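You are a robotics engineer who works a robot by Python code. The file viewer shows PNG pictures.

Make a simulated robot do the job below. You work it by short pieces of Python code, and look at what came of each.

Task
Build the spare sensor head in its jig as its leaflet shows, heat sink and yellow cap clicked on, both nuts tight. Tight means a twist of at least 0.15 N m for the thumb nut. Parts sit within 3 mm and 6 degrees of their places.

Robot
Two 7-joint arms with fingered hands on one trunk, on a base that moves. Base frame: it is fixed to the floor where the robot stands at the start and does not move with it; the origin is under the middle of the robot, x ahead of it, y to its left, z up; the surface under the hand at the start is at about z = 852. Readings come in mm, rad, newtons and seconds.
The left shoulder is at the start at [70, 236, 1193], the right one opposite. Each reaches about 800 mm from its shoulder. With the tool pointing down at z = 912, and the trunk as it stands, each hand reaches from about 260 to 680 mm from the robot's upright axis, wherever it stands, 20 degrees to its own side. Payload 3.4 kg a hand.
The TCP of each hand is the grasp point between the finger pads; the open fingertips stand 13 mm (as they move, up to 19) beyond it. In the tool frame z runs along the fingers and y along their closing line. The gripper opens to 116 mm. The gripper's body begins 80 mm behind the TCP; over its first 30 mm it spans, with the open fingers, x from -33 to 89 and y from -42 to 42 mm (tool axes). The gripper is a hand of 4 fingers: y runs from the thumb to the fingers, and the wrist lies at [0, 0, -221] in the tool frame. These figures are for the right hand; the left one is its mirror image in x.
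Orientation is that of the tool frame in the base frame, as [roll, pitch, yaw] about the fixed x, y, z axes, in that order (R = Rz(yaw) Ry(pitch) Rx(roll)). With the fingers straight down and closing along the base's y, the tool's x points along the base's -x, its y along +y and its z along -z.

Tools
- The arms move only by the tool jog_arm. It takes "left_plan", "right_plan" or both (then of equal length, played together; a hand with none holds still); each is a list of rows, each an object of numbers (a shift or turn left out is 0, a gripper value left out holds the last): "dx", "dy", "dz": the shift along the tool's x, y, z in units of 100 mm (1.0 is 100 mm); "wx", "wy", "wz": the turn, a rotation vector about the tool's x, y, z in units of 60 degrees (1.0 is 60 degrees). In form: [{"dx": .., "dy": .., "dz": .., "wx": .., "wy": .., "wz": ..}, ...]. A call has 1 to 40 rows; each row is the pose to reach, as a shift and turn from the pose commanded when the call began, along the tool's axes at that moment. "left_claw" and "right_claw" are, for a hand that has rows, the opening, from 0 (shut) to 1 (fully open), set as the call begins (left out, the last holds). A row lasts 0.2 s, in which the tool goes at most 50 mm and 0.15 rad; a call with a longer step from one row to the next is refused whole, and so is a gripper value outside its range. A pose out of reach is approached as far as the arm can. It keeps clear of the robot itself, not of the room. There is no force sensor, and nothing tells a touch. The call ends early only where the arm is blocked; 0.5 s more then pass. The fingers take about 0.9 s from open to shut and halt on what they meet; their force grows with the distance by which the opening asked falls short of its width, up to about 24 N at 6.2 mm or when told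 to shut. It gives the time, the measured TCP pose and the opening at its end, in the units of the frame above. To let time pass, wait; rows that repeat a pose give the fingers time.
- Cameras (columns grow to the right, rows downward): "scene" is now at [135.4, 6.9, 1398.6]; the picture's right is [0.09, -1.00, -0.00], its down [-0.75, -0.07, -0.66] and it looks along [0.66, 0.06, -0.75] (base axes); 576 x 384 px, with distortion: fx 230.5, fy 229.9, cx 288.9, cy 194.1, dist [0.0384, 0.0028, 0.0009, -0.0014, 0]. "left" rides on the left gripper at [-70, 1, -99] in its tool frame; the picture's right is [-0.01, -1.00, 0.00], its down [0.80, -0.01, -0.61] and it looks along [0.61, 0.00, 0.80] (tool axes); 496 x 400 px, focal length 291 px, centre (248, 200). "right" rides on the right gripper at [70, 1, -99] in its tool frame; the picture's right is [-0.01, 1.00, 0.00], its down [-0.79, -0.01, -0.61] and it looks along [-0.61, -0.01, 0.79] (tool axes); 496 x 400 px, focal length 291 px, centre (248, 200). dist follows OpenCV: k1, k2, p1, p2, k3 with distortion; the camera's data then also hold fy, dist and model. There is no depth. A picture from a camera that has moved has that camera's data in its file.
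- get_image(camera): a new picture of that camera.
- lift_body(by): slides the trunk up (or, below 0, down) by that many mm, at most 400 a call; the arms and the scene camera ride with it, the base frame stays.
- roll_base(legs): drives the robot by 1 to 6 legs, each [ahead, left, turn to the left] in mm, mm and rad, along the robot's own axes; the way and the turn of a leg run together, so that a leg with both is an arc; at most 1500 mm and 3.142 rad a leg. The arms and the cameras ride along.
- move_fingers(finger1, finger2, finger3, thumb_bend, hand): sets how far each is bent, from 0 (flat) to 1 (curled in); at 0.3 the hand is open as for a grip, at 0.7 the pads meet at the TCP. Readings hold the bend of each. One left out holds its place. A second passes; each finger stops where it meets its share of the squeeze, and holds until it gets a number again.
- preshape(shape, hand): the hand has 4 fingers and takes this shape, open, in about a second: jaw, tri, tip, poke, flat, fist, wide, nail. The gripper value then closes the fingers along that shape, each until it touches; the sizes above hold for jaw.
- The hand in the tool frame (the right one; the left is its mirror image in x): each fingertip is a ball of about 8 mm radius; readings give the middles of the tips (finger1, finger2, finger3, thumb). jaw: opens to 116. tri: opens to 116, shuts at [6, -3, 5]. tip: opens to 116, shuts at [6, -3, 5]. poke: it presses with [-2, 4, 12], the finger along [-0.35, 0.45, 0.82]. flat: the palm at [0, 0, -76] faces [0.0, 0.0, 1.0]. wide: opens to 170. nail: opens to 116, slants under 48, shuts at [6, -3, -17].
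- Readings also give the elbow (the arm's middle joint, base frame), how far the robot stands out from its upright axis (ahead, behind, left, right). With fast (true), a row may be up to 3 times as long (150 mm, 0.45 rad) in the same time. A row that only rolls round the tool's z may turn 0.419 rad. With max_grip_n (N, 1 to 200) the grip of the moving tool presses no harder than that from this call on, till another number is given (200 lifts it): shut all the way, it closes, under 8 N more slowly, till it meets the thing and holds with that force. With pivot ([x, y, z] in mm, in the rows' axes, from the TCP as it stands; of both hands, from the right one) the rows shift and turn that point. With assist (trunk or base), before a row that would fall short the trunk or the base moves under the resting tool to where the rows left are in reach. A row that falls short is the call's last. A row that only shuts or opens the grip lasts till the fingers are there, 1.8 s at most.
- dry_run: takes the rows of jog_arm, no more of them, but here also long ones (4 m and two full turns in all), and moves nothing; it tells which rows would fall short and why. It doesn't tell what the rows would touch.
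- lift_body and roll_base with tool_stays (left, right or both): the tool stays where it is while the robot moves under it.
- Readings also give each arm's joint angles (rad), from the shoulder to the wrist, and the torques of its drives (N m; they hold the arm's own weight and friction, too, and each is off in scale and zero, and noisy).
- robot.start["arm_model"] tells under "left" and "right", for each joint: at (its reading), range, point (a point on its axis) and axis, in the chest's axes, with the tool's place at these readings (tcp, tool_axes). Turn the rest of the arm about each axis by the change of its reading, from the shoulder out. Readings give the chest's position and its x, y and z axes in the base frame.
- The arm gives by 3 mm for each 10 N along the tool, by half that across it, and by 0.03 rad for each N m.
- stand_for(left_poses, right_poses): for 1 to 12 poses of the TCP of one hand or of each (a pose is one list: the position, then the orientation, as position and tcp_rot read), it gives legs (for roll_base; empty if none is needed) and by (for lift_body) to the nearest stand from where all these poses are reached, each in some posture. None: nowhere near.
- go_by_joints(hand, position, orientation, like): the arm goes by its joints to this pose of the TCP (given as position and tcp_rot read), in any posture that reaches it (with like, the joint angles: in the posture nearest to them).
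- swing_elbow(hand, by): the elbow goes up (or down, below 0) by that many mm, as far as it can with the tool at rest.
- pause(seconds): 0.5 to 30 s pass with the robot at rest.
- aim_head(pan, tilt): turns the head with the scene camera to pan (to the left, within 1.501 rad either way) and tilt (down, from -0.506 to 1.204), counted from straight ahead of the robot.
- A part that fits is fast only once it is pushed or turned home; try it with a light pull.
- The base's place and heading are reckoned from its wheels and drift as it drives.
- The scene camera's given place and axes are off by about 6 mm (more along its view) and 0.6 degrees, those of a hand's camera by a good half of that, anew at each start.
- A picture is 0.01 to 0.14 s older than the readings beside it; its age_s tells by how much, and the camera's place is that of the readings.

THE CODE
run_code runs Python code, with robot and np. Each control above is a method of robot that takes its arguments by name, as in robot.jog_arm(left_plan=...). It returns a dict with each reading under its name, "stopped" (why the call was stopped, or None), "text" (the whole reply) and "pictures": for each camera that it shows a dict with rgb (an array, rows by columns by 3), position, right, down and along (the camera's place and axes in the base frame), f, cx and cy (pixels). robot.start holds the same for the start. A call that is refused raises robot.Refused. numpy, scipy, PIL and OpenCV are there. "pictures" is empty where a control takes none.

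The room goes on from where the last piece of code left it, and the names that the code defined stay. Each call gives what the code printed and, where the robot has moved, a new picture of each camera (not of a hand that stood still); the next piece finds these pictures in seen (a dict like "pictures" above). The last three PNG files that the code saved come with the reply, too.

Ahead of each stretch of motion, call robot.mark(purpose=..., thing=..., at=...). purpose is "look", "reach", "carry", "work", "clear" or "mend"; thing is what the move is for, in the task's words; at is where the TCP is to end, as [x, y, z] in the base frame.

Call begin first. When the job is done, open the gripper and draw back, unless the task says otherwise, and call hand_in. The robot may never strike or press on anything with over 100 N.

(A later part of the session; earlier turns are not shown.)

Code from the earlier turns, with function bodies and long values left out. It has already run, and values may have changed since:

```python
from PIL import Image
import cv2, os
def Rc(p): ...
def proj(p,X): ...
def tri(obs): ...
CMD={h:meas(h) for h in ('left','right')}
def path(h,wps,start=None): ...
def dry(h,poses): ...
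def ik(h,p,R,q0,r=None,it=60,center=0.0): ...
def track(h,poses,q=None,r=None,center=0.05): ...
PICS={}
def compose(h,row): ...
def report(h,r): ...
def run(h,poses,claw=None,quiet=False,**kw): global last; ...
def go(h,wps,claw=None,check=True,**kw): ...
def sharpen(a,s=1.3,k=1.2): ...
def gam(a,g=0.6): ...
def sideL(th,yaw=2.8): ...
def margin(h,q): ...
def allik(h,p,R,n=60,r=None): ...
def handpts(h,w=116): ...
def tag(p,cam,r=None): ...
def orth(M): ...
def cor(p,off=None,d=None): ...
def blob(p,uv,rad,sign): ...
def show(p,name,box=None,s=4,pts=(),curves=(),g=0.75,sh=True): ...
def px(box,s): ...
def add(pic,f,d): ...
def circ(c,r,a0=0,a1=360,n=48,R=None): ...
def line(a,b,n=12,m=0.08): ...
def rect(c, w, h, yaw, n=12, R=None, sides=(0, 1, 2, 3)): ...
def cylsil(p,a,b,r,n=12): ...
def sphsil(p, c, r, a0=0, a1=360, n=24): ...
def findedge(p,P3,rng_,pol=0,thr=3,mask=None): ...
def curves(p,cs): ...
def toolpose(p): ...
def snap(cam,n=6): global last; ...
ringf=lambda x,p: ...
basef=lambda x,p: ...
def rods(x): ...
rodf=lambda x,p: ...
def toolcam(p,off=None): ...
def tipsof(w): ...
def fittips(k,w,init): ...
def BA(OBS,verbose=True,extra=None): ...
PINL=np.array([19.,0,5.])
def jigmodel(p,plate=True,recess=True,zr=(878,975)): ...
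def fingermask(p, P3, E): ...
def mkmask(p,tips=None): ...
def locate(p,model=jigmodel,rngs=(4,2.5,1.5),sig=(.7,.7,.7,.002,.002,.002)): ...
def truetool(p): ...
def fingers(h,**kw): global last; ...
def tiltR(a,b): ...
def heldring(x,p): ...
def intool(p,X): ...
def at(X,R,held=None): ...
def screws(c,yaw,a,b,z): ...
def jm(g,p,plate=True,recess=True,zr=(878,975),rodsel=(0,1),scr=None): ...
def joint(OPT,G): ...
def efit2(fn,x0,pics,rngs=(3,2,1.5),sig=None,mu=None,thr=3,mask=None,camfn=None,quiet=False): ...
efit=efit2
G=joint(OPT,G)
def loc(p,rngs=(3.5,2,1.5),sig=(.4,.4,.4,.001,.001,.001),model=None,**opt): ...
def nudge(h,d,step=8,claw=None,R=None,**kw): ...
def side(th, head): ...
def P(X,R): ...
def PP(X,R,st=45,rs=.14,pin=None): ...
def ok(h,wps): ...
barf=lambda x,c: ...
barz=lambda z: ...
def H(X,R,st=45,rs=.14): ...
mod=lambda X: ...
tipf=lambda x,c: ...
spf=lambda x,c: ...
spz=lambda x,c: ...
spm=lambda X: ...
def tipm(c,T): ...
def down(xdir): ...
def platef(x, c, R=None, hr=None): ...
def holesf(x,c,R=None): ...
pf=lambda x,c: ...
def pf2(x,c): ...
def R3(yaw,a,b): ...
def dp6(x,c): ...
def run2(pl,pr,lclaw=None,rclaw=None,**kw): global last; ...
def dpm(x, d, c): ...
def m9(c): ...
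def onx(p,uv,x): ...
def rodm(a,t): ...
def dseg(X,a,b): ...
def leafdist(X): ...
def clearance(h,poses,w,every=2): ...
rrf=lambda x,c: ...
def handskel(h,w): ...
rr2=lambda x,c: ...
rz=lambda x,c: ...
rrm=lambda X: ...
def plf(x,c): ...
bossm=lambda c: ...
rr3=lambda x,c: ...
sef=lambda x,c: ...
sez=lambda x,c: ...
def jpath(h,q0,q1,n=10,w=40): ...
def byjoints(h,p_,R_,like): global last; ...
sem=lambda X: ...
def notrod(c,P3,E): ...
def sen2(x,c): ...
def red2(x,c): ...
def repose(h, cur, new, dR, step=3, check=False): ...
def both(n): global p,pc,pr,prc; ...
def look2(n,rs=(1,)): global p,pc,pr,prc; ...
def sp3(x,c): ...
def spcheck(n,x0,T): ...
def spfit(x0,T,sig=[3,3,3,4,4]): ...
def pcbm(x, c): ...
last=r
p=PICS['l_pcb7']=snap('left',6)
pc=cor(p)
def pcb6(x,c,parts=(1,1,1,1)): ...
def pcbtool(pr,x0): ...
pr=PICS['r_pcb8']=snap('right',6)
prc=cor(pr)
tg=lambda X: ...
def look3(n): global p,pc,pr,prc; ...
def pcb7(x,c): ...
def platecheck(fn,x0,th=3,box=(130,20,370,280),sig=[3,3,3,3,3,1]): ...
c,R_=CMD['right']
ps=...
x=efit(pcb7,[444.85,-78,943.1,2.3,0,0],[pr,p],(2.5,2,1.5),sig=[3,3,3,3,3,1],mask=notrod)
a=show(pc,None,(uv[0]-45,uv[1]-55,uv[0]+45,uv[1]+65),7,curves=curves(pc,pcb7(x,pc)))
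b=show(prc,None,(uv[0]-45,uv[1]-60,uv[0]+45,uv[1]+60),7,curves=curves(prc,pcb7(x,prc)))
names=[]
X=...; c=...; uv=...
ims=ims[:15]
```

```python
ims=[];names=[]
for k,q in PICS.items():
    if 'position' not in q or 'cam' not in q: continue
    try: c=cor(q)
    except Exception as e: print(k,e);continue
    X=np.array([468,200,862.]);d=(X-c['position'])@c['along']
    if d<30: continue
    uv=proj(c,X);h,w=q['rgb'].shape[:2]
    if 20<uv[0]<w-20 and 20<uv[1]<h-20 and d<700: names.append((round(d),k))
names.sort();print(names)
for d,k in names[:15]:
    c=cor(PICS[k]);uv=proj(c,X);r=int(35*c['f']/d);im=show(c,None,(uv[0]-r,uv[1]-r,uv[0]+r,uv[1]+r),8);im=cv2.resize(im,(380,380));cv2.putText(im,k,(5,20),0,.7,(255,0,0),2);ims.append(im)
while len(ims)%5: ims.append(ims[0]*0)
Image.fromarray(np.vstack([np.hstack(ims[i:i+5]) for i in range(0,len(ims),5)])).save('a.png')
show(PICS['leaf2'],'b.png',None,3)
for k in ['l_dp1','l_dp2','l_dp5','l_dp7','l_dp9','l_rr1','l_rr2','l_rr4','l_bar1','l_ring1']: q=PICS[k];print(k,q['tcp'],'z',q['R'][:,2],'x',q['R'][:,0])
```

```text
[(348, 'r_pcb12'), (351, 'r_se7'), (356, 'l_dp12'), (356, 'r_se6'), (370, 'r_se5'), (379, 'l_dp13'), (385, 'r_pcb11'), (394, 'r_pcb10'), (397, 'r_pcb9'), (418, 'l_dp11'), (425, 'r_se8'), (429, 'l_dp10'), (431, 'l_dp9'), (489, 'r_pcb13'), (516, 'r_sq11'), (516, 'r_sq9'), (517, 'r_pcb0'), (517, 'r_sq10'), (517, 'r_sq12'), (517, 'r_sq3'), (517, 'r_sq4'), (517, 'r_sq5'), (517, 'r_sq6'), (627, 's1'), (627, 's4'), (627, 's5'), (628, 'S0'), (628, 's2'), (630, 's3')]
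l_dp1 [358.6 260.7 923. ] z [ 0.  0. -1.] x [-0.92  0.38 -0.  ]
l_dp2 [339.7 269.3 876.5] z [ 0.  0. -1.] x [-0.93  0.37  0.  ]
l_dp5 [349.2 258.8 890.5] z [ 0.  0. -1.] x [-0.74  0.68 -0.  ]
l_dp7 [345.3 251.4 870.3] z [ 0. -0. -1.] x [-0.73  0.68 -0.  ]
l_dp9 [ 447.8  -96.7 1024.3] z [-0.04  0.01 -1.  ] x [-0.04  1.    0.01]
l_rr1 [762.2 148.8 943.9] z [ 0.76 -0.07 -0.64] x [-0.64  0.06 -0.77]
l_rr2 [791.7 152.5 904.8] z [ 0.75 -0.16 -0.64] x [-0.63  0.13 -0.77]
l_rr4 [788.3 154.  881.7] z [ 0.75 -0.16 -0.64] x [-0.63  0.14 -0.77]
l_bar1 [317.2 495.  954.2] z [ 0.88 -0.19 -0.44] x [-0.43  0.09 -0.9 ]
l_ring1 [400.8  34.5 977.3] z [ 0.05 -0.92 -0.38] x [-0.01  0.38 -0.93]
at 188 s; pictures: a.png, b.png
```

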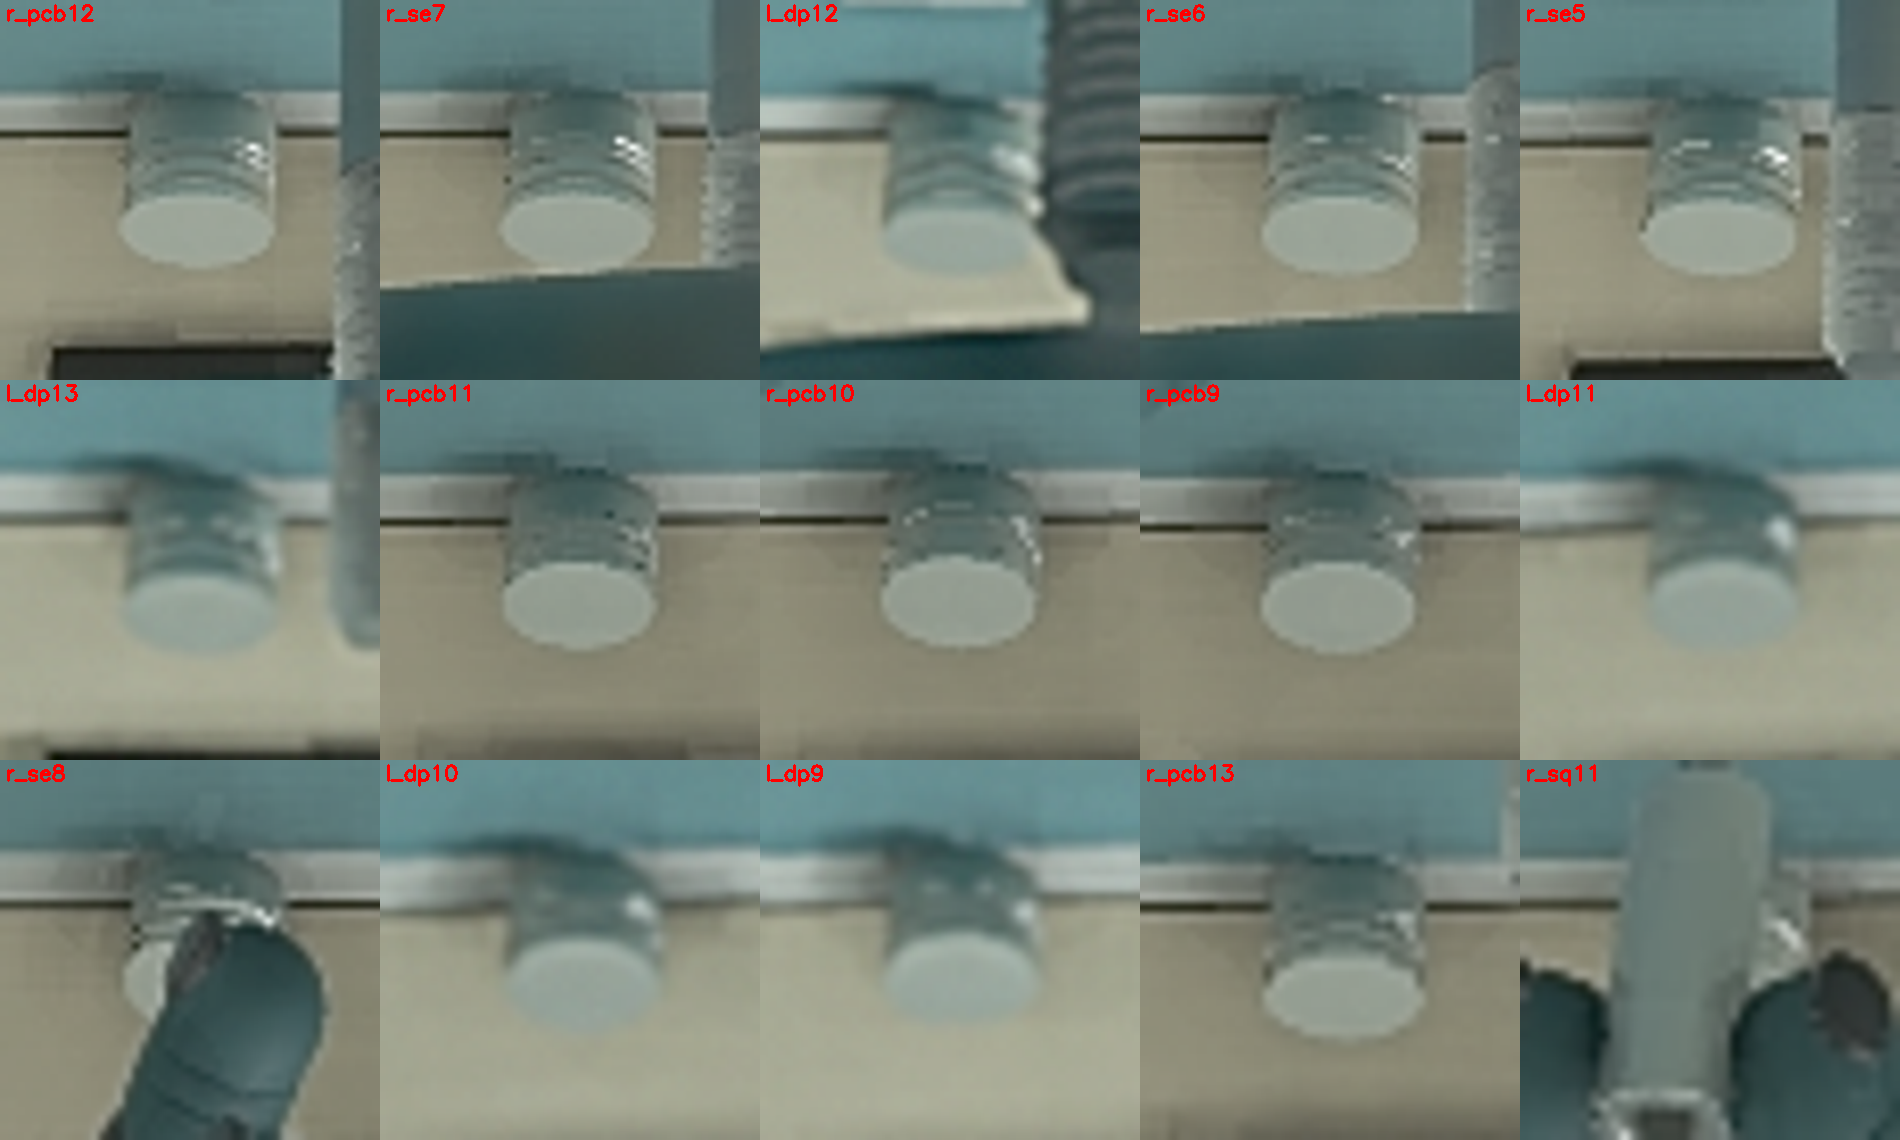

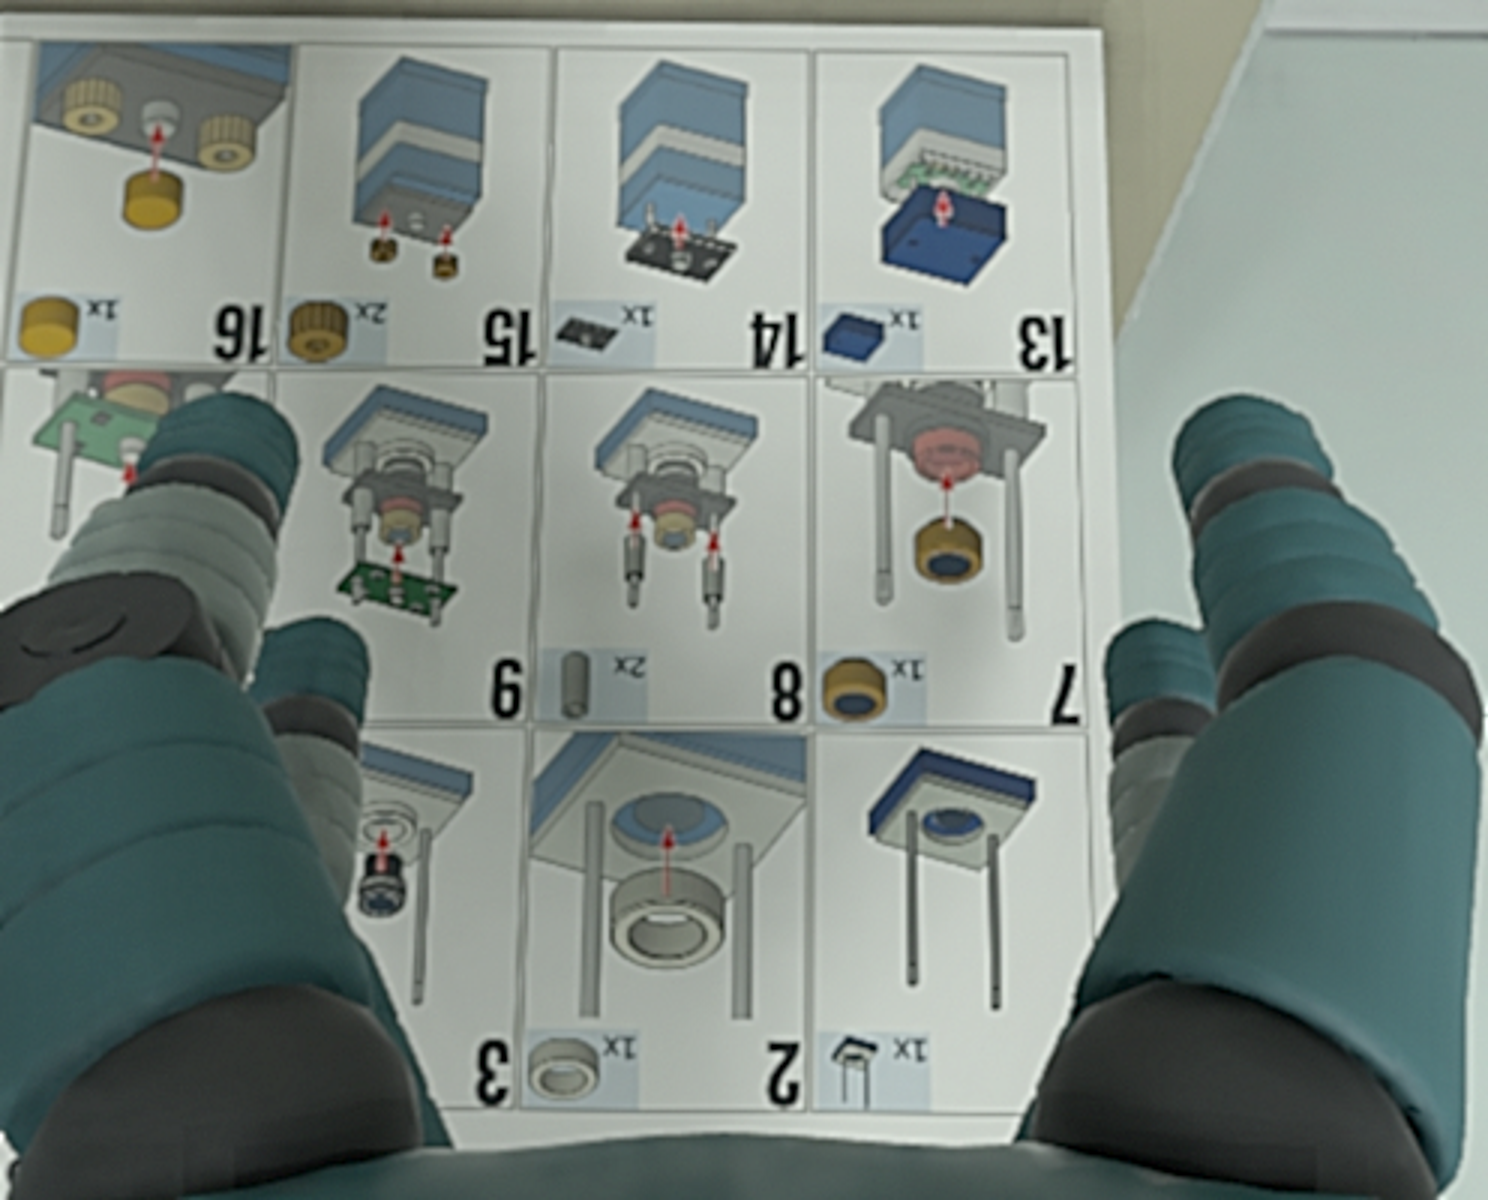

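```python
def hsm(x,c):  # cx,cy,ztop,r
    return [(circ(x[:3],x[3],n=24),(-.5,0,1))]
for k in ['r_pcb12','r_pcb9','r_pcb13','s1']:
    c=cor(PICS[k]);print(k,proj(c,[468,200,870]))
xh=efit(lambda x,c:[(circ(x[:3],x[3],n=24),(-1,0,1))]+[(k,0) for k in cylsil(c,[x[0],x[1],854],[x[0],x[1],x[2]-2],x[3],6)]+[(circ([x[0],x[1],852.5],x[3],220,320,8),0)],[468,203,873,13],[PICS[k] for k in ['r_pcb12','r_pcb11','r_pcb9','r_pcb13','r_se6','l_dp13','l_dp9']],(4,2.5,1.5),sig=[4,5,4,1])
ims=[]
for k in ['r_pcb12','r_pcb9','l_dp9','s1']:
    c=cor(PICS[k]);X=np.array([468,200,862.]);d=(X-c['position'])@c['along'];uv=proj(c,X);r=int(35*c['f']/d)
    im=show(c,None,(uv[0]-r,uv[1]-r,uv[0]+r,uv[1]+r),12,curves=curves(c,[circ(xh[:3],xh[3],n=24),circ([xh[0],xh[1],852.5],xh[3],n=24)]));ims.append(cv2.resize(im,(450,450)))
Image.fromarray(np.hstack(ims)).save('a.png')
im=show(PICS['leaf1'],None,None,3);Image.fromarray(im[::-1,::-1]).save('b.png')
```

```text
r_pcb12 [220.19 350.86]
r_pcb9 [223.83 301.92]
r_pcb13 [228.71 326.51]
s1 [226.6  228.59]
fit [467.16 194.43 871.56  13.36] n 231 of 308 med px 0.24 inl 0.79
at 188 s; pictures: a.png, b.png
```

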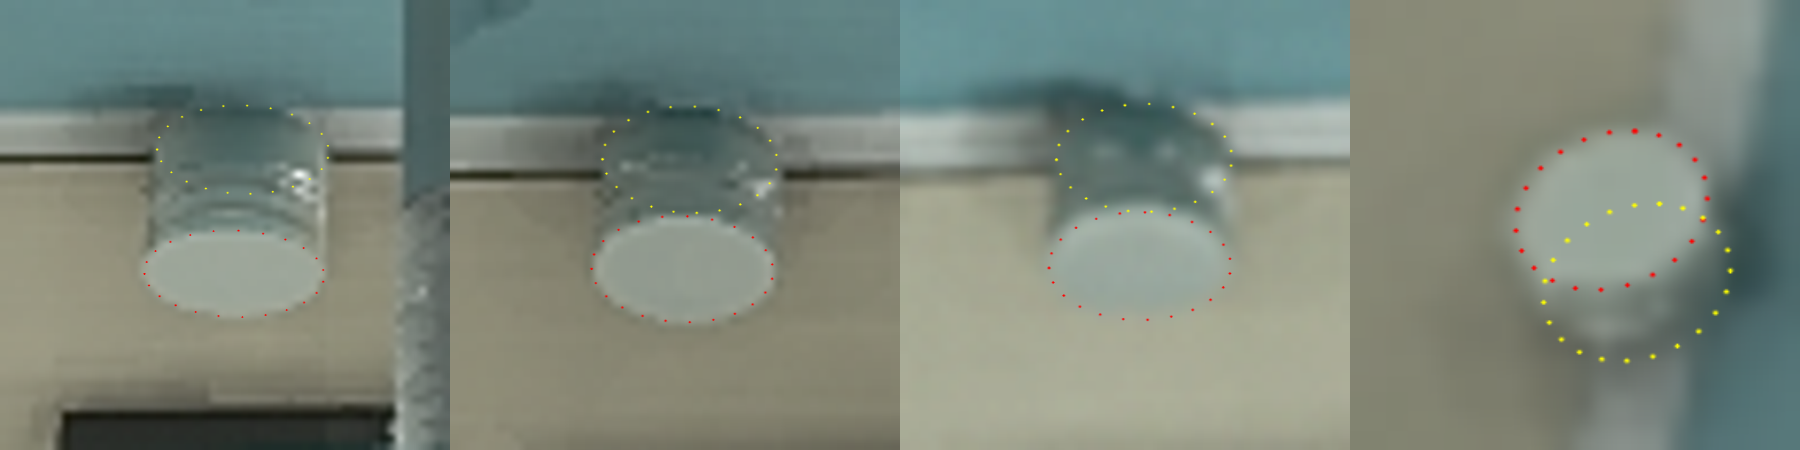

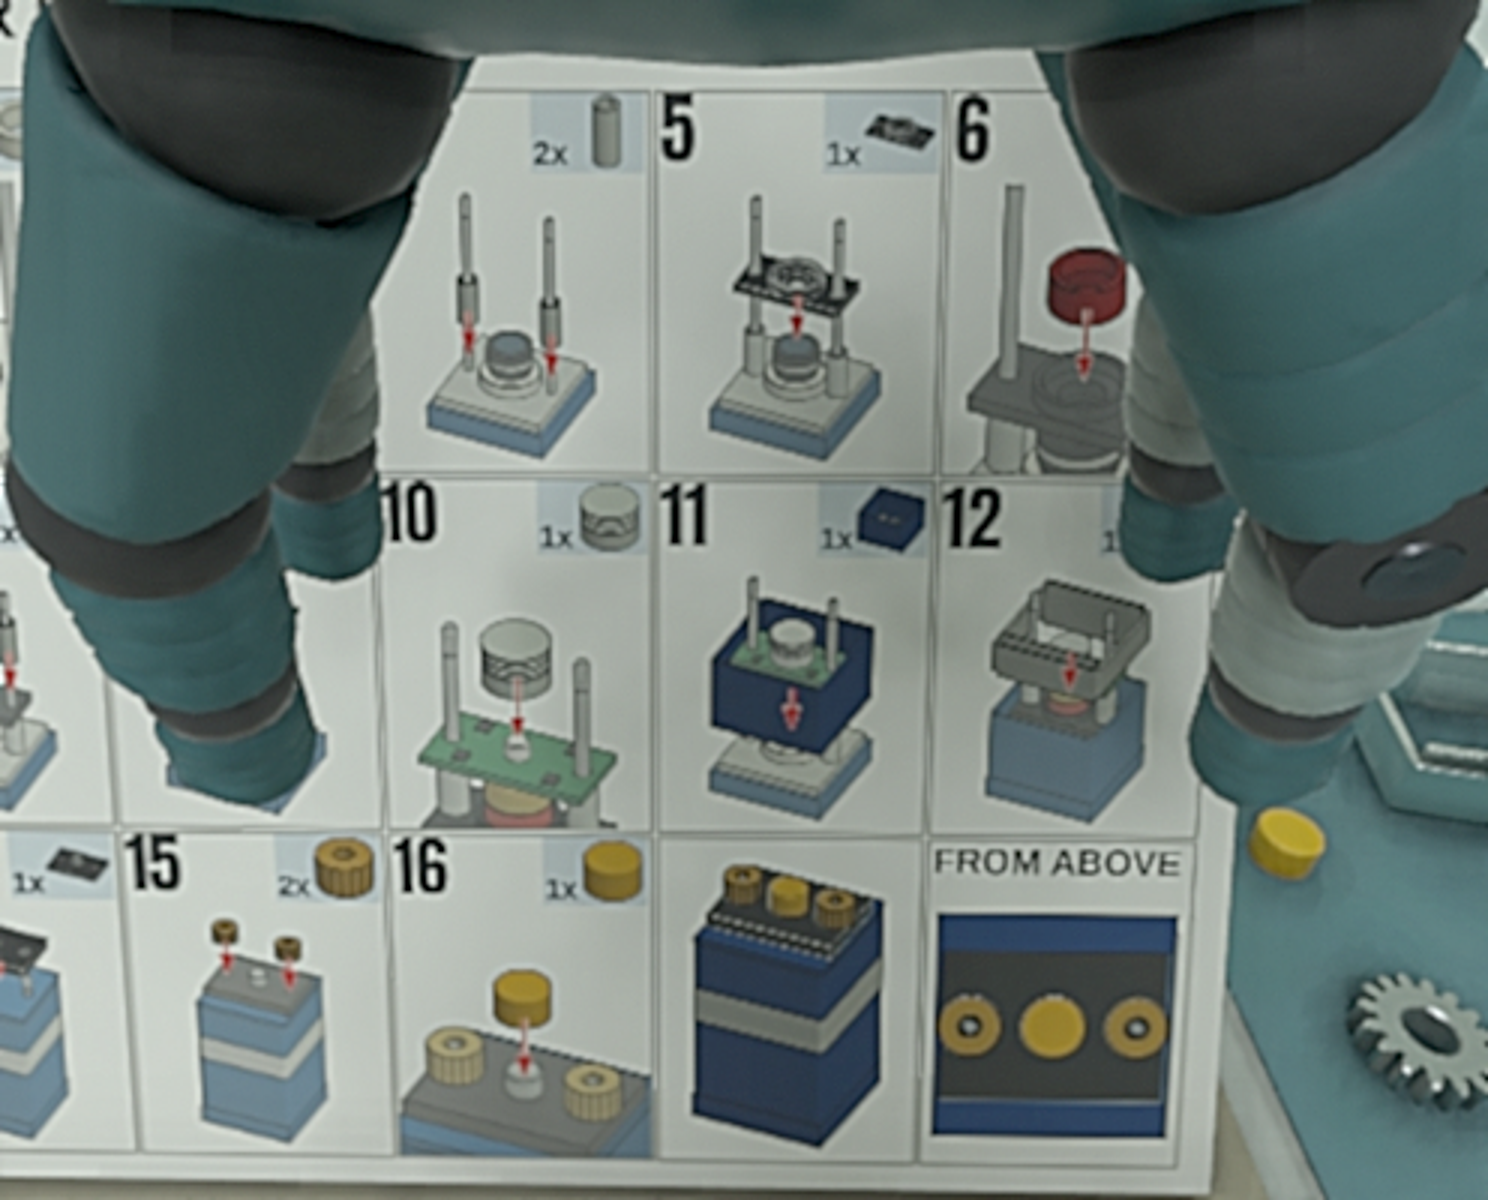

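```python
Rh=side(50,G[2]-90)
wps=[PP([460,170,930],Rh,40),PP([467.2,195,888],Rh,22)]
print(ok('left',wps));q,w=track('left',path('left',wps));print(q,w,margin('left',q))
clearance('left',path('left',wps),44,3)
robot.mark(purpose="reach",thing="heat sink",at=[float(v) for v in PP([467.2,195,863],Rh)[0]])
go('left',wps,claw=0.40)
p=PICS['l_hs1']=snap('left',6);pc=cor(p)
xh1=efit(lambda x,c:[(circ([x[0],x[1],871.8],x[2],n=32),(-1,0,1))],[467.2,194.4,13.3],[p],(6,3,1.5),sig=[4,4,1])
t,Rt=truetool(p);print('true pinch',t+Rt@PINL,last['left_fingertips'])
show(pc,'a.png',(130,100,370,340),4,curves=curves(pc,[circ([xh1[0],xh1[1],871.8],xh1[2]),circ([xh1[0],xh1[1],852.3],xh1[2])]))
```

```text
OK
[ 0.71  1.08 -0.92  1.66  2.03 -1.12  0.26] 9.319203306216446e-13 0.829277793085613
[ 443.66   72.3  1001.56] elbow [ 200.  463. 1106.] hand-leaf 175.0 forearm-leaf 202.0 minz 972.0
[460.35 161.62 947.77] elbow [ 186.  474. 1117.] hand-leaf 109.0 forearm-leaf 181.0 minz 920.0
[467.55 186.62 905.77] elbow [ 183.  470. 1101.] hand-leaf 80.0 forearm-leaf 154.0 minz 878.0
t=190.7 left pos [468.1 187.8 907.2] d_cmd [0.55 1.18 1.43] rot err(deg) [ 0.16 -0.24  0.04] w=44.9 stopped=None
numpy/_core/fromnumeric.py:3860: RuntimeWarning: Mean of empty slice.
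  return _methods._mean(a, axis=axis, dtype=dtype,
numpy/_core/_methods.py:144: RuntimeWarning: invalid value encountered in scalar divide
  ret = ret.dtype.type(ret / rcount)
code23:48: RuntimeWarning: Mean of empty slice.
  if not quiet: print('fit',x,'n',len(r_),'of',sum(len(E[0]) for E in ED),'med px',np.median(r_).round(2),'inl',(r_<.6).mean().round(2))
fit [467.2 194.4  13.3] n 0 of 32 med px nan inl nan
true pinch [468.14 196.3  888.41] [[-19.3, 31.6, 5.2], [19.2, 31.8, 4.7], [19.1, -30.8, 4.6], [-17.3, -31.6, 5.2]]
at 191 s; pictures: scene, left, a.png
```

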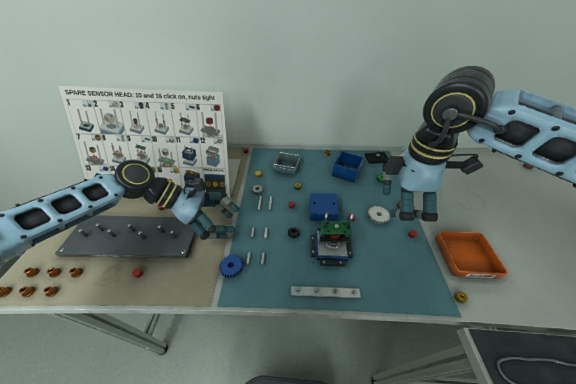

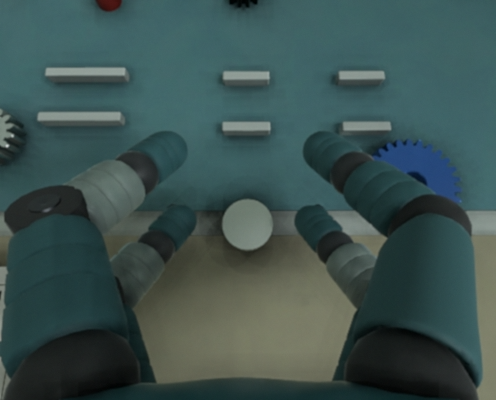

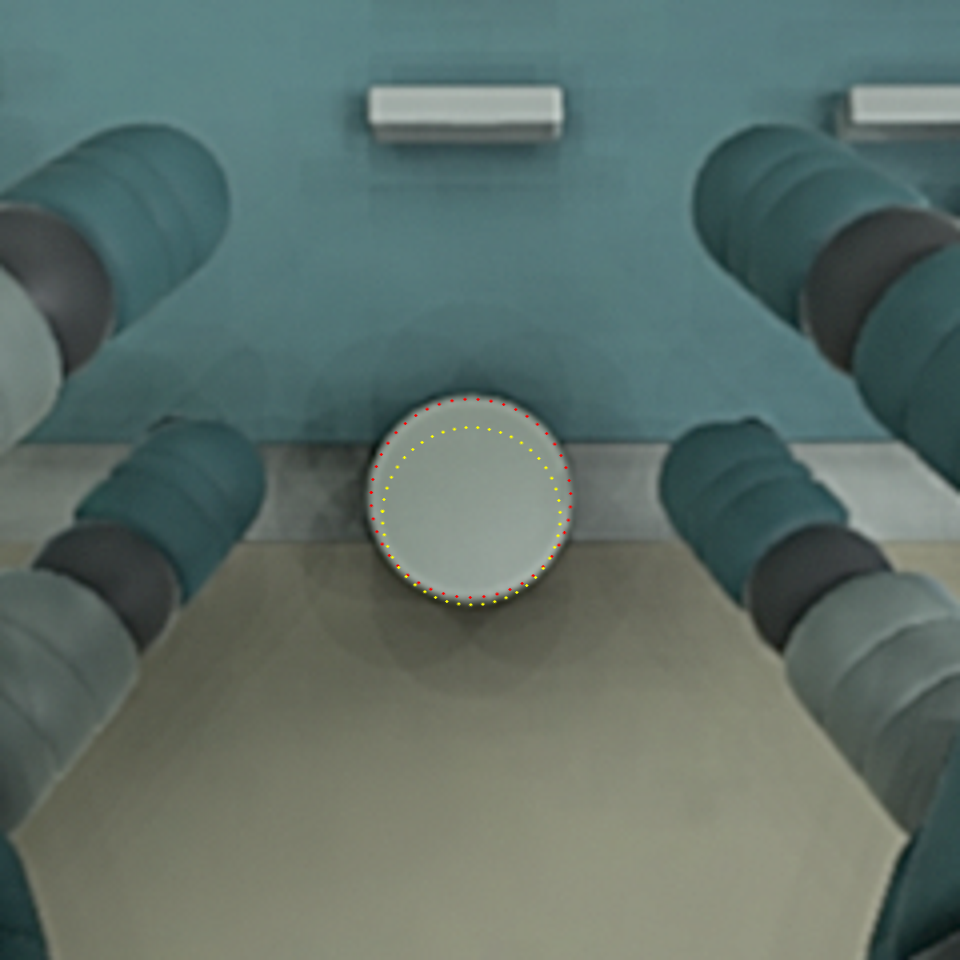

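```python
nudge('left',[-0.6,-0.5,-25],step=12)
fingers('left',finger2=.7,finger3=.7)
p=PICS['l_hs2']=snap('left',6);pc=cor(p)
hsf=lambda x,c:[(circ([x[0],x[1],871.8],x[2],n=32),1)]
xh1=efit(hsf,[467.3,194.6,13.8],[p],(5,3,1.5),sig=[4,4,1])
t,Rt=truetool(p);print('true pinch',t+Rt@PINL)
HELD=intool(p,[xh1[0],xh1[1],871.8]);HELDcam=Rc(pc).T@(np.array([xh1[0],xh1[1],871.8])-pc['position']);print(HELD,HELDcam)
show(pc,'a.png',(170,120,330,280),5,curves=curves(pc,hsf(xh1,pc)))
```

```text
t=191.7 left pos [464.4 187.1 882.5] d_cmd [-2.55  0.98  1.73] rot err(deg) [-0.01 -0.13  0.02] w=44.9 stopped=None
t=192.9 left pos [464.4 187.1 882.7] d_cmd [-2.55  0.98  1.93] rot err(deg) [ 0.16 -0.2  -0.  ] w=46.6 stopped=None
[0.54, 0.62, 0.61, 0.55] [[-19.3, 31.6, 5.2], [18.5, 17.6, 6.8], [19.4, -19.6, 7.8], [-17.3, -31.6, 5.2]]
fit [466.65 194.98  13.68] n 32 of 32 med px 0.06 inl 1.0
true pinch [467.5  195.04 864.28]
[13.23 -0.82  0.17] [ -0.58   9.08 131.05]
at 193 s; pictures: scene, left, a.png
```

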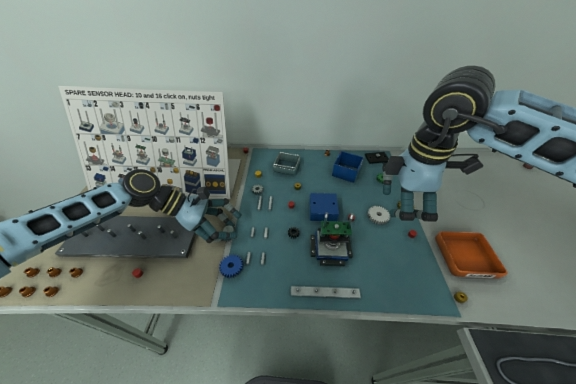

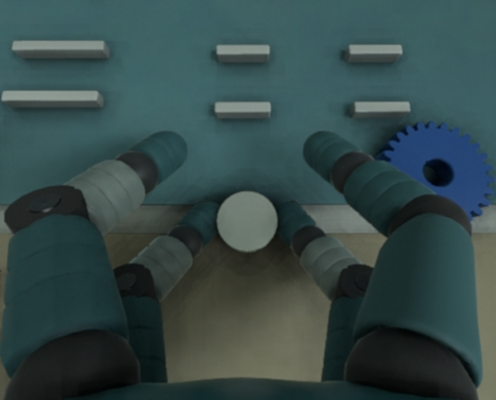

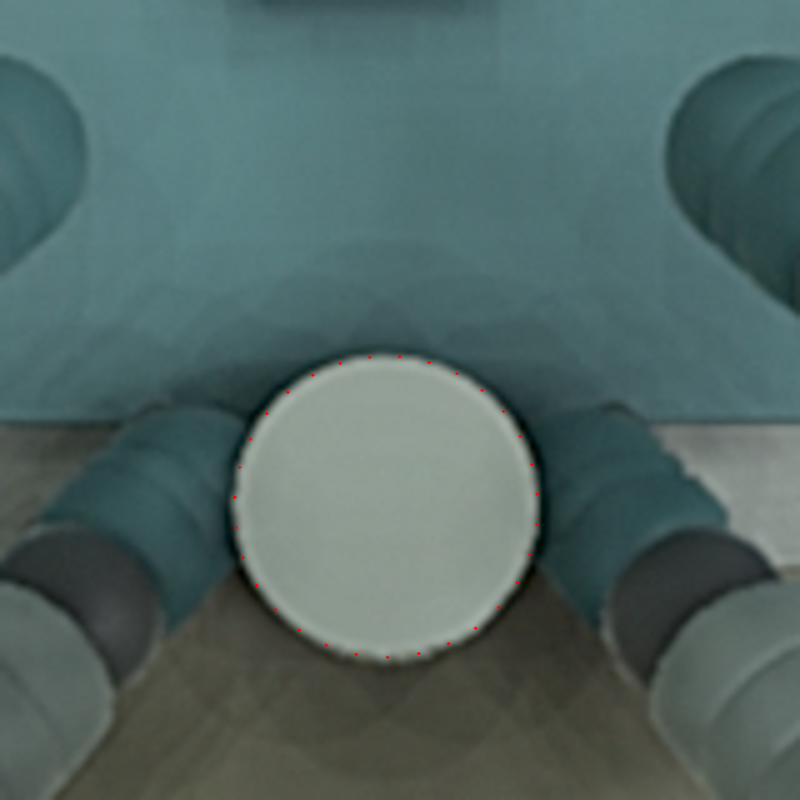

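```python
STUD=np.array([444.95,-78.7,951.0]);HH=19.6
robot.mark(purpose="carry",thing="heat sink",at=[float(v) for v in at([STUD[0],STUD[1],944+HH],Rh)])
c,_=CMD['left']
wps=[(c+[0,0,16],Rh,16),H([462,140,950],Rh,40),H([450,10,1030],Rh,45),H([446,-55,1034],Rh,35),H([445.5,-77,1022],Rh,22),H([445.5,-78.5,STUD[2]+6+HH],Rh,16)]
print(ok('left',wps));q,w=track('left',path('left',wps));print(q,margin('left',q))
go('left',wps)
look3('hs3')
X=pc['position']+Rc(pc)@HELDcam;print(X)
def hs6(x,c):
    R_=tiltR(x[3],x[4]);n=R_[:,2];t=np.array(x[:3])
    if c['key']=='L': return [(circ(t,13.68,n=36,R=R_),1)]
    return [(circ(t,13.68,0,180,20,R_),1),(circ(t,13.68,200,340,16,R_),(1,1,1)),(circ(t-n*HH,13.7,190,350,20,R_),(1,-1,1))]
x=efit(hs6,[*X,0,0],[p,pr],(3,2,1.5),sig=[3,3,3,4,4],mask=notrod)
print('foot',x[:3]-HH*tiltR(x[3],x[4])[:,2]-STUD)
def hsshow(x,fn=hs6):
    uv=proj(pc,x[:3]).astype(int);a=show(pc,None,(uv[0]-55,uv[1]-60,uv[0]+55,uv[1]+60),7,curves=curves(pc,fn(x,pc)))
    uv=proj(prc,x[:3]-[0,0,15]).astype(int);b=show(prc,None,(uv[0]-40,uv[1]-42,uv[0]+40,uv[1]+42),10,curves=curves(prc,fn(x,prc)))
    Image.fromarray(np.hstack([a,b])).save('a.png')
hsshow(x)
```

```text
OK
[ 1.07  0.51 -1.19  1.8   1.51 -0.96  1.12] 0.717991737288157
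t=197.0 left pos [445.8 -86.  987.3] d_cmd [-0.87  0.83  0.45] rot err(deg) [ 0.1 -0.2 -0. ] w=46.6 stopped=None
fit [-0.24  0.15  0.44 -0.01 -0.   -0.  ] n 98 of 174 med px 0.17 inl 0.94
 delta [-0.24  0.15  0.44] [-0.3  -0.06 -0.02]
fit [ 0.24 -0.47  2.43  0.    0.    0.  ] n 133 of 148 med px 0.2 inl 0.95
 delta [ 0.24 -0.47  2.43] [0.03 0.02 0.02]
[445.13 -78.22 977.24]
fit [445.26 -76.42 975.16  -4.52   2.98] n 16 of 92 med px 0.11 inl 0.69
foot [-0.71  0.74  4.65]
at 197 s; pictures: scene, left, a.png
```

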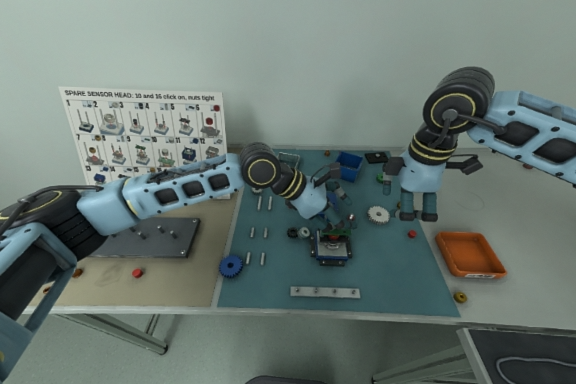

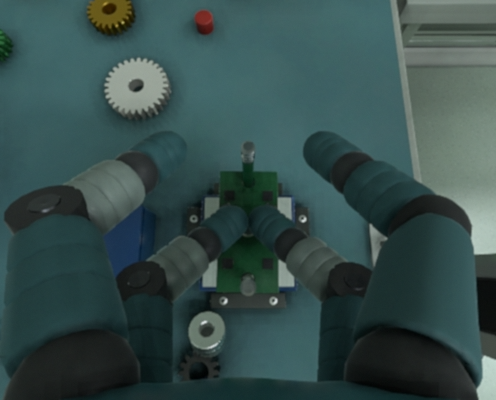

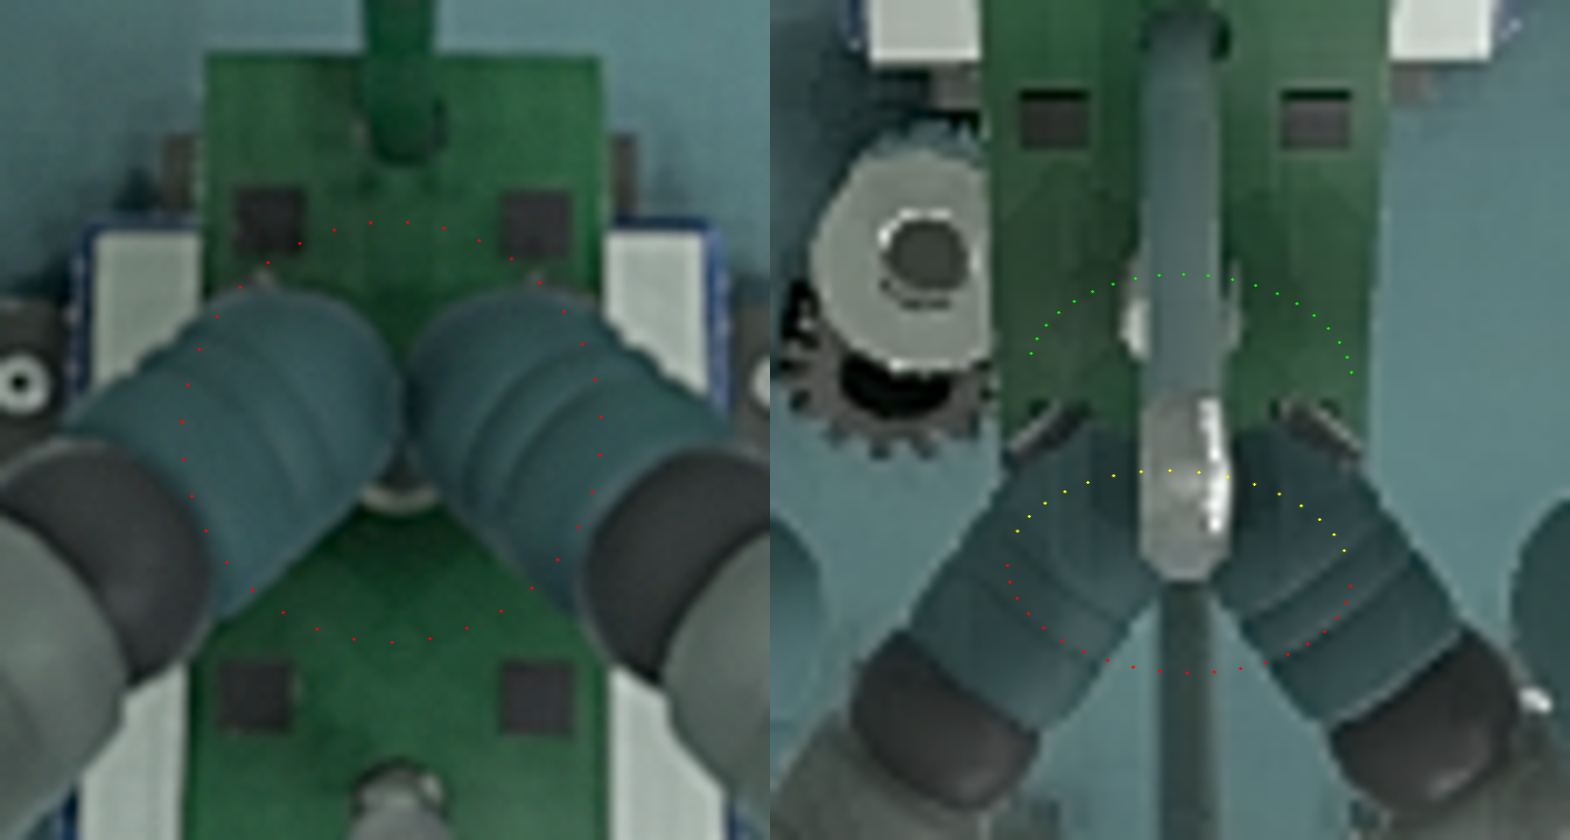

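```python
print(last['left_fingertips'],last['left_bend'])
show(pc,'a.png',(160,280,280,400),8)
s=PICS['s6']=snap('scene',8);scc=cor(s)
uv=proj(scc,[480,0,862]);a=show(scc,None,(uv[0]-40,uv[1]-35,uv[0]+40,uv[1]+35),10)
q=cor(PICS['s5']);b=show(q,None,(uv[0]-40,uv[1]-35,uv[0]+40,uv[1]+35),10)
Image.fromarray(np.hstack([b,a])).save('b.png')
a=show(cor(PICS['r_pcb13']),None,(180,205,260,285),10);b=show(prc,None,(180,205,260,285),10)
Image.fromarray(np.hstack([a,b])).save('c.png')
```

```text
[[-19.3, 31.6, 5.2], [18.9, 6.8, 3.7], [19.2, -8.8, 3.6], [-17.3, -31.6, 5.2]] [0.54, 0.71, 0.69, 0.55]
at 197 s; pictures: a.png, b.png, c.png
```

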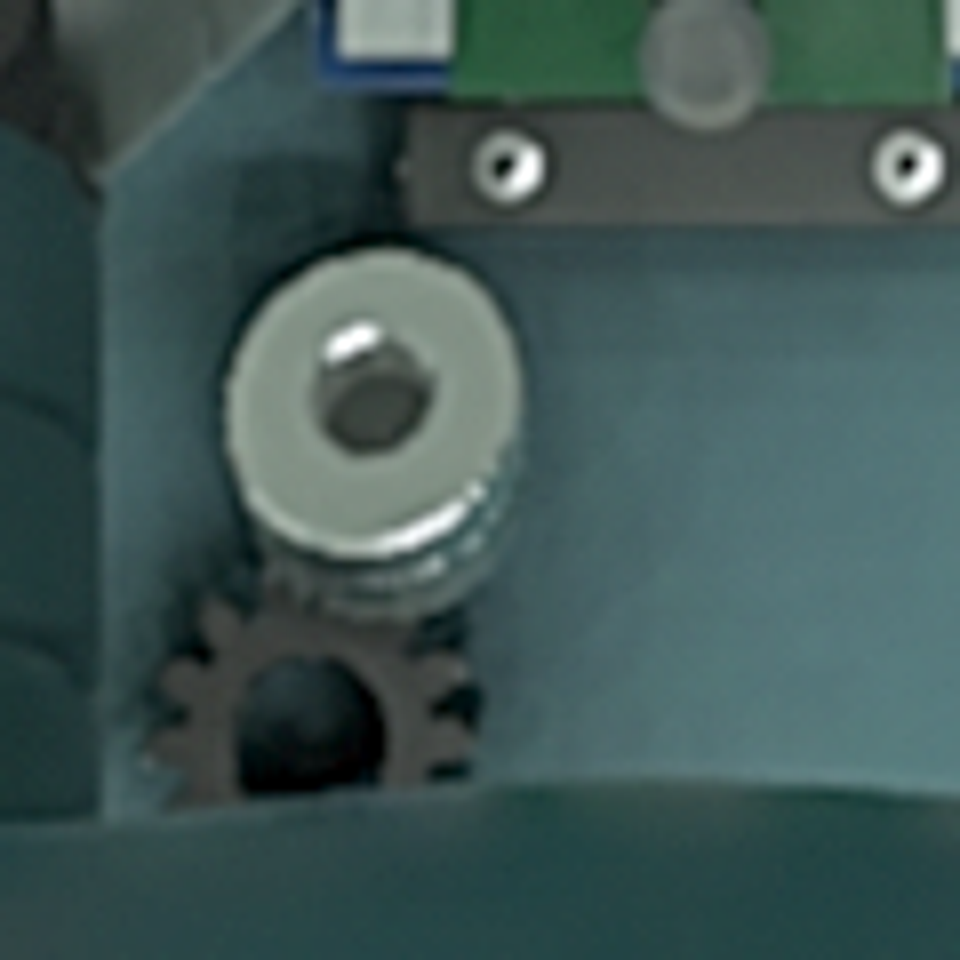

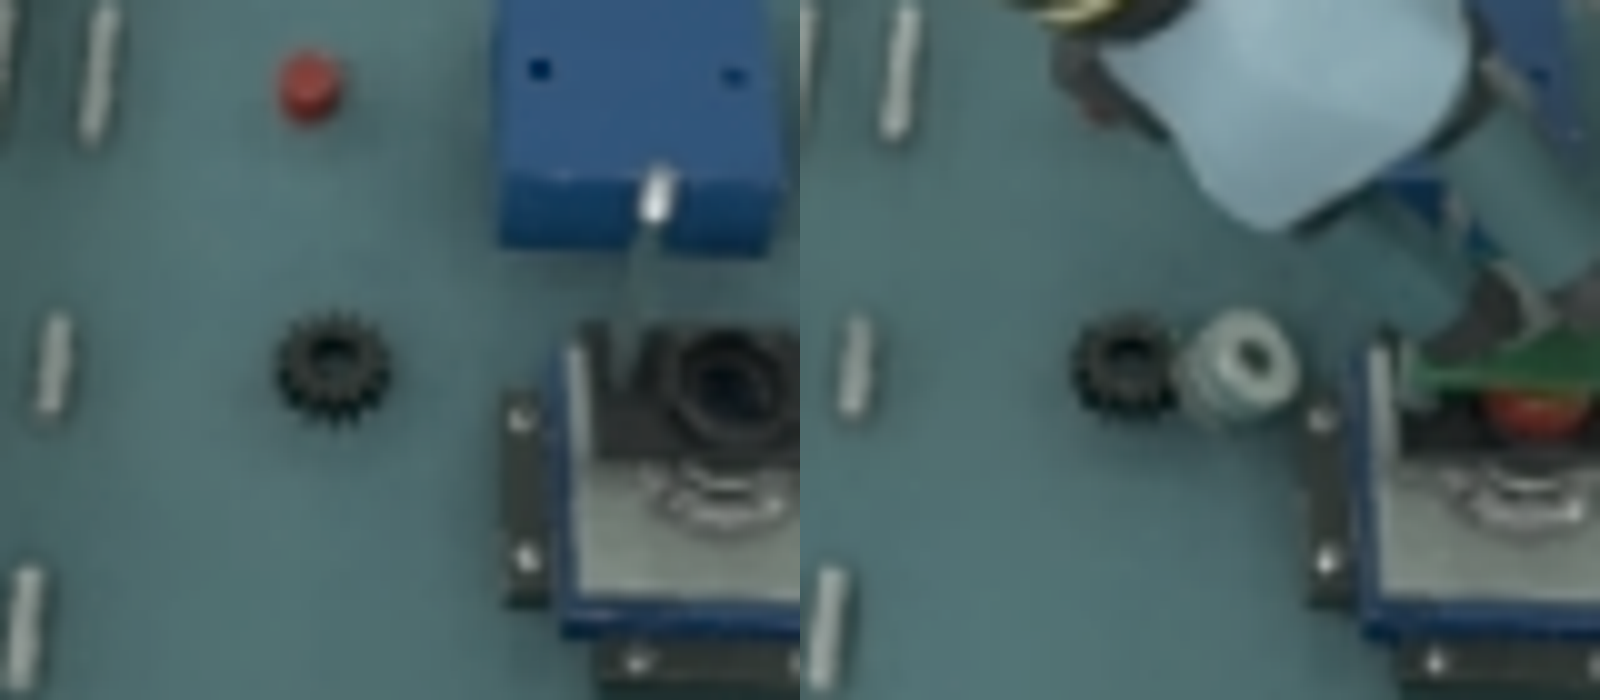

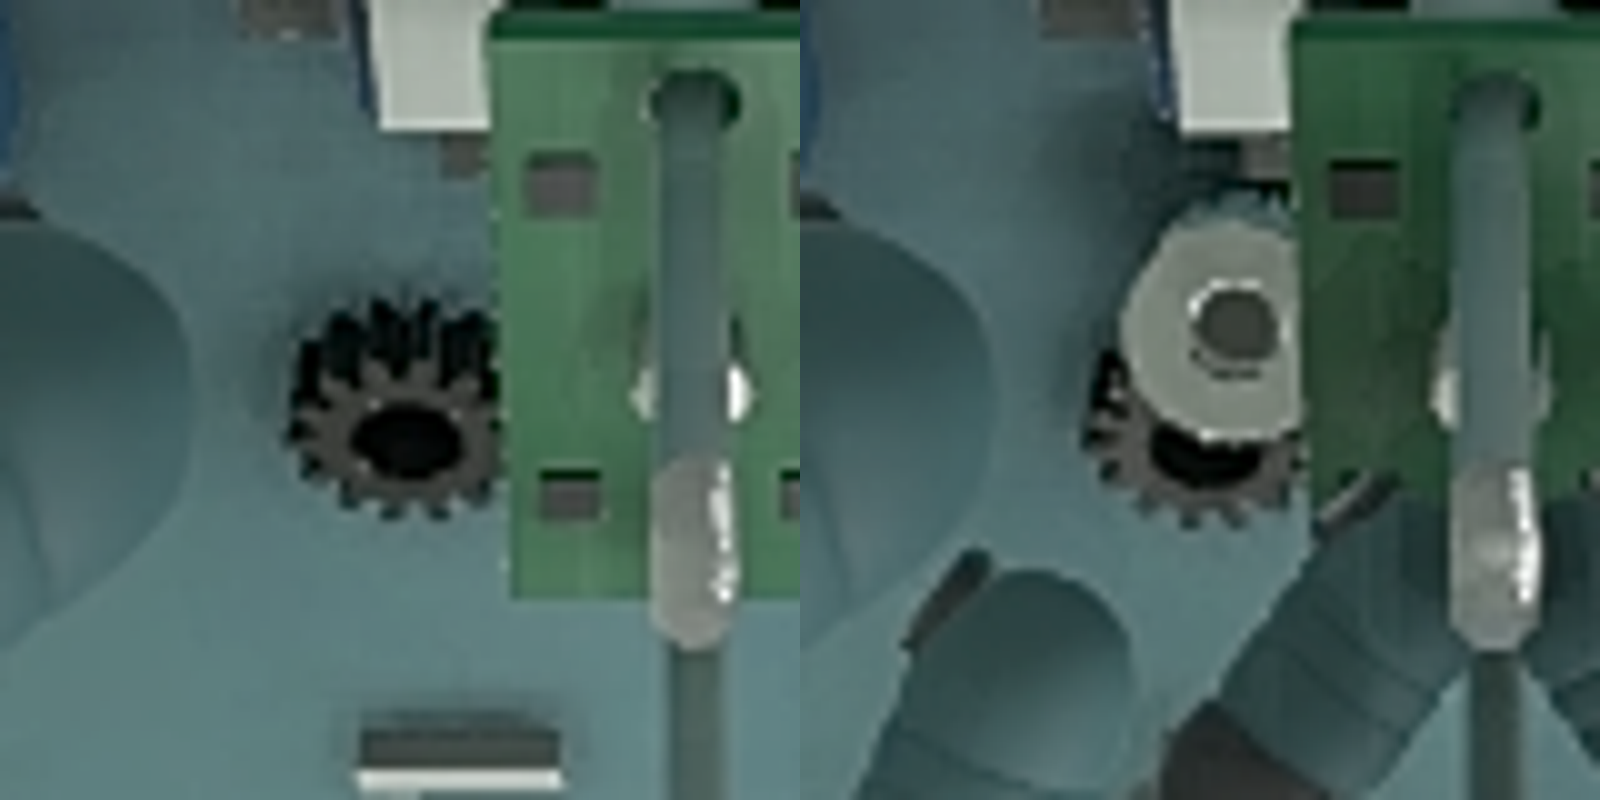

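```python
uvL=px((160,280,280,400),8)(373,402);uvR=px((180,205,260,285),10)(1235-800,330)
uv=proj(scc,[480,0,862]);b0=(int(uv[0]-40),int(uv[1]-35));uvS=px(b0,10)(1252-800,357)
X,res=tri([(pc,uvL),(prc,uvR),(scc,uvS)]);print(X,res)
s['key']='S';s['delta']=None
def hsu(x,c):
    R_=tiltR(x[3],x[4]);n=R_[:,2];t=np.array(x[:3])
    if c['key']=='L': return [(circ(t,13.5,n=36,R=R_),1),(circ(t-n*x[5],13.9,60,170,10,R_),0)]
    if c['key']=='R': return [(circ(t,13.5,-90,110,24,R=R_),1)]
    return [(circ(t,13.5,-110,60,16,R=R_),1)]
xu=efit(hsu,[*X,25,0,19.6],[p,pr,s],(3,2,1.5),sig=[3,3,3,10,10,1])
n=tiltR(xu[3],xu[4])[:,2];print('axis',n,'centre',xu[:3]-n*xu[5]/2,'other face',xu[:3]-n*xu[5],'lowest',(xu[:3]-n*xu[5])[2]-13.9*np.hypot(n[0],n[1]))
full=lambda x:[circ(x[:3],13.7,n=36,R=tiltR(x[3],x[4])),circ(x[:3]-tiltR(x[3],x[4])[:,2]*x[5],13.7,n=36,R=tiltR(x[3],x[4])),circ(x[:3],5.3,n=16,R=tiltR(x[3],x[4]))]
ims=[]
for c,r in((pc,32),(prc,20),(scc,16)):
    uv=proj(c,xu[:3]-[0,0,8]).astype(int);ims.append(show(c,None,(uv[0]-r,uv[1]-r,uv[0]+r,uv[1]+r),640//(2*r),curves=curves(c,full(xu))))
Image.fromarray(np.hstack(ims)).save('a.png')
print('gear',tri([(pc,px((160,280,280,400),8)(312,730)),(prc,px((180,205,260,285),10)(1205-800,450)),(scc,px(b0,10)(1127-800,355))]))
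```

```text
[473.14 -10.5  873.89] [array([0. , 0.4]), array([ 0.1, -0.1]), array([ 0.1, -0.1])]
fit [472.97 -11.41 875.59  29.14   0.82  19.72] n 84 of 86 med px 0.18 inl 0.96
axis [ 0.01 -0.49  0.87] centre [472.84  -6.61 866.97] other face [472.7   -1.81 858.36] lowest 851.5902390930307
gear (array([478.39,  22.14, 862.64]), [array([-0.2,  2.1]), array([ 0.1, -0.5]), array([ 0.3, -0. ])])
at 197 s; pictures: a.png
```

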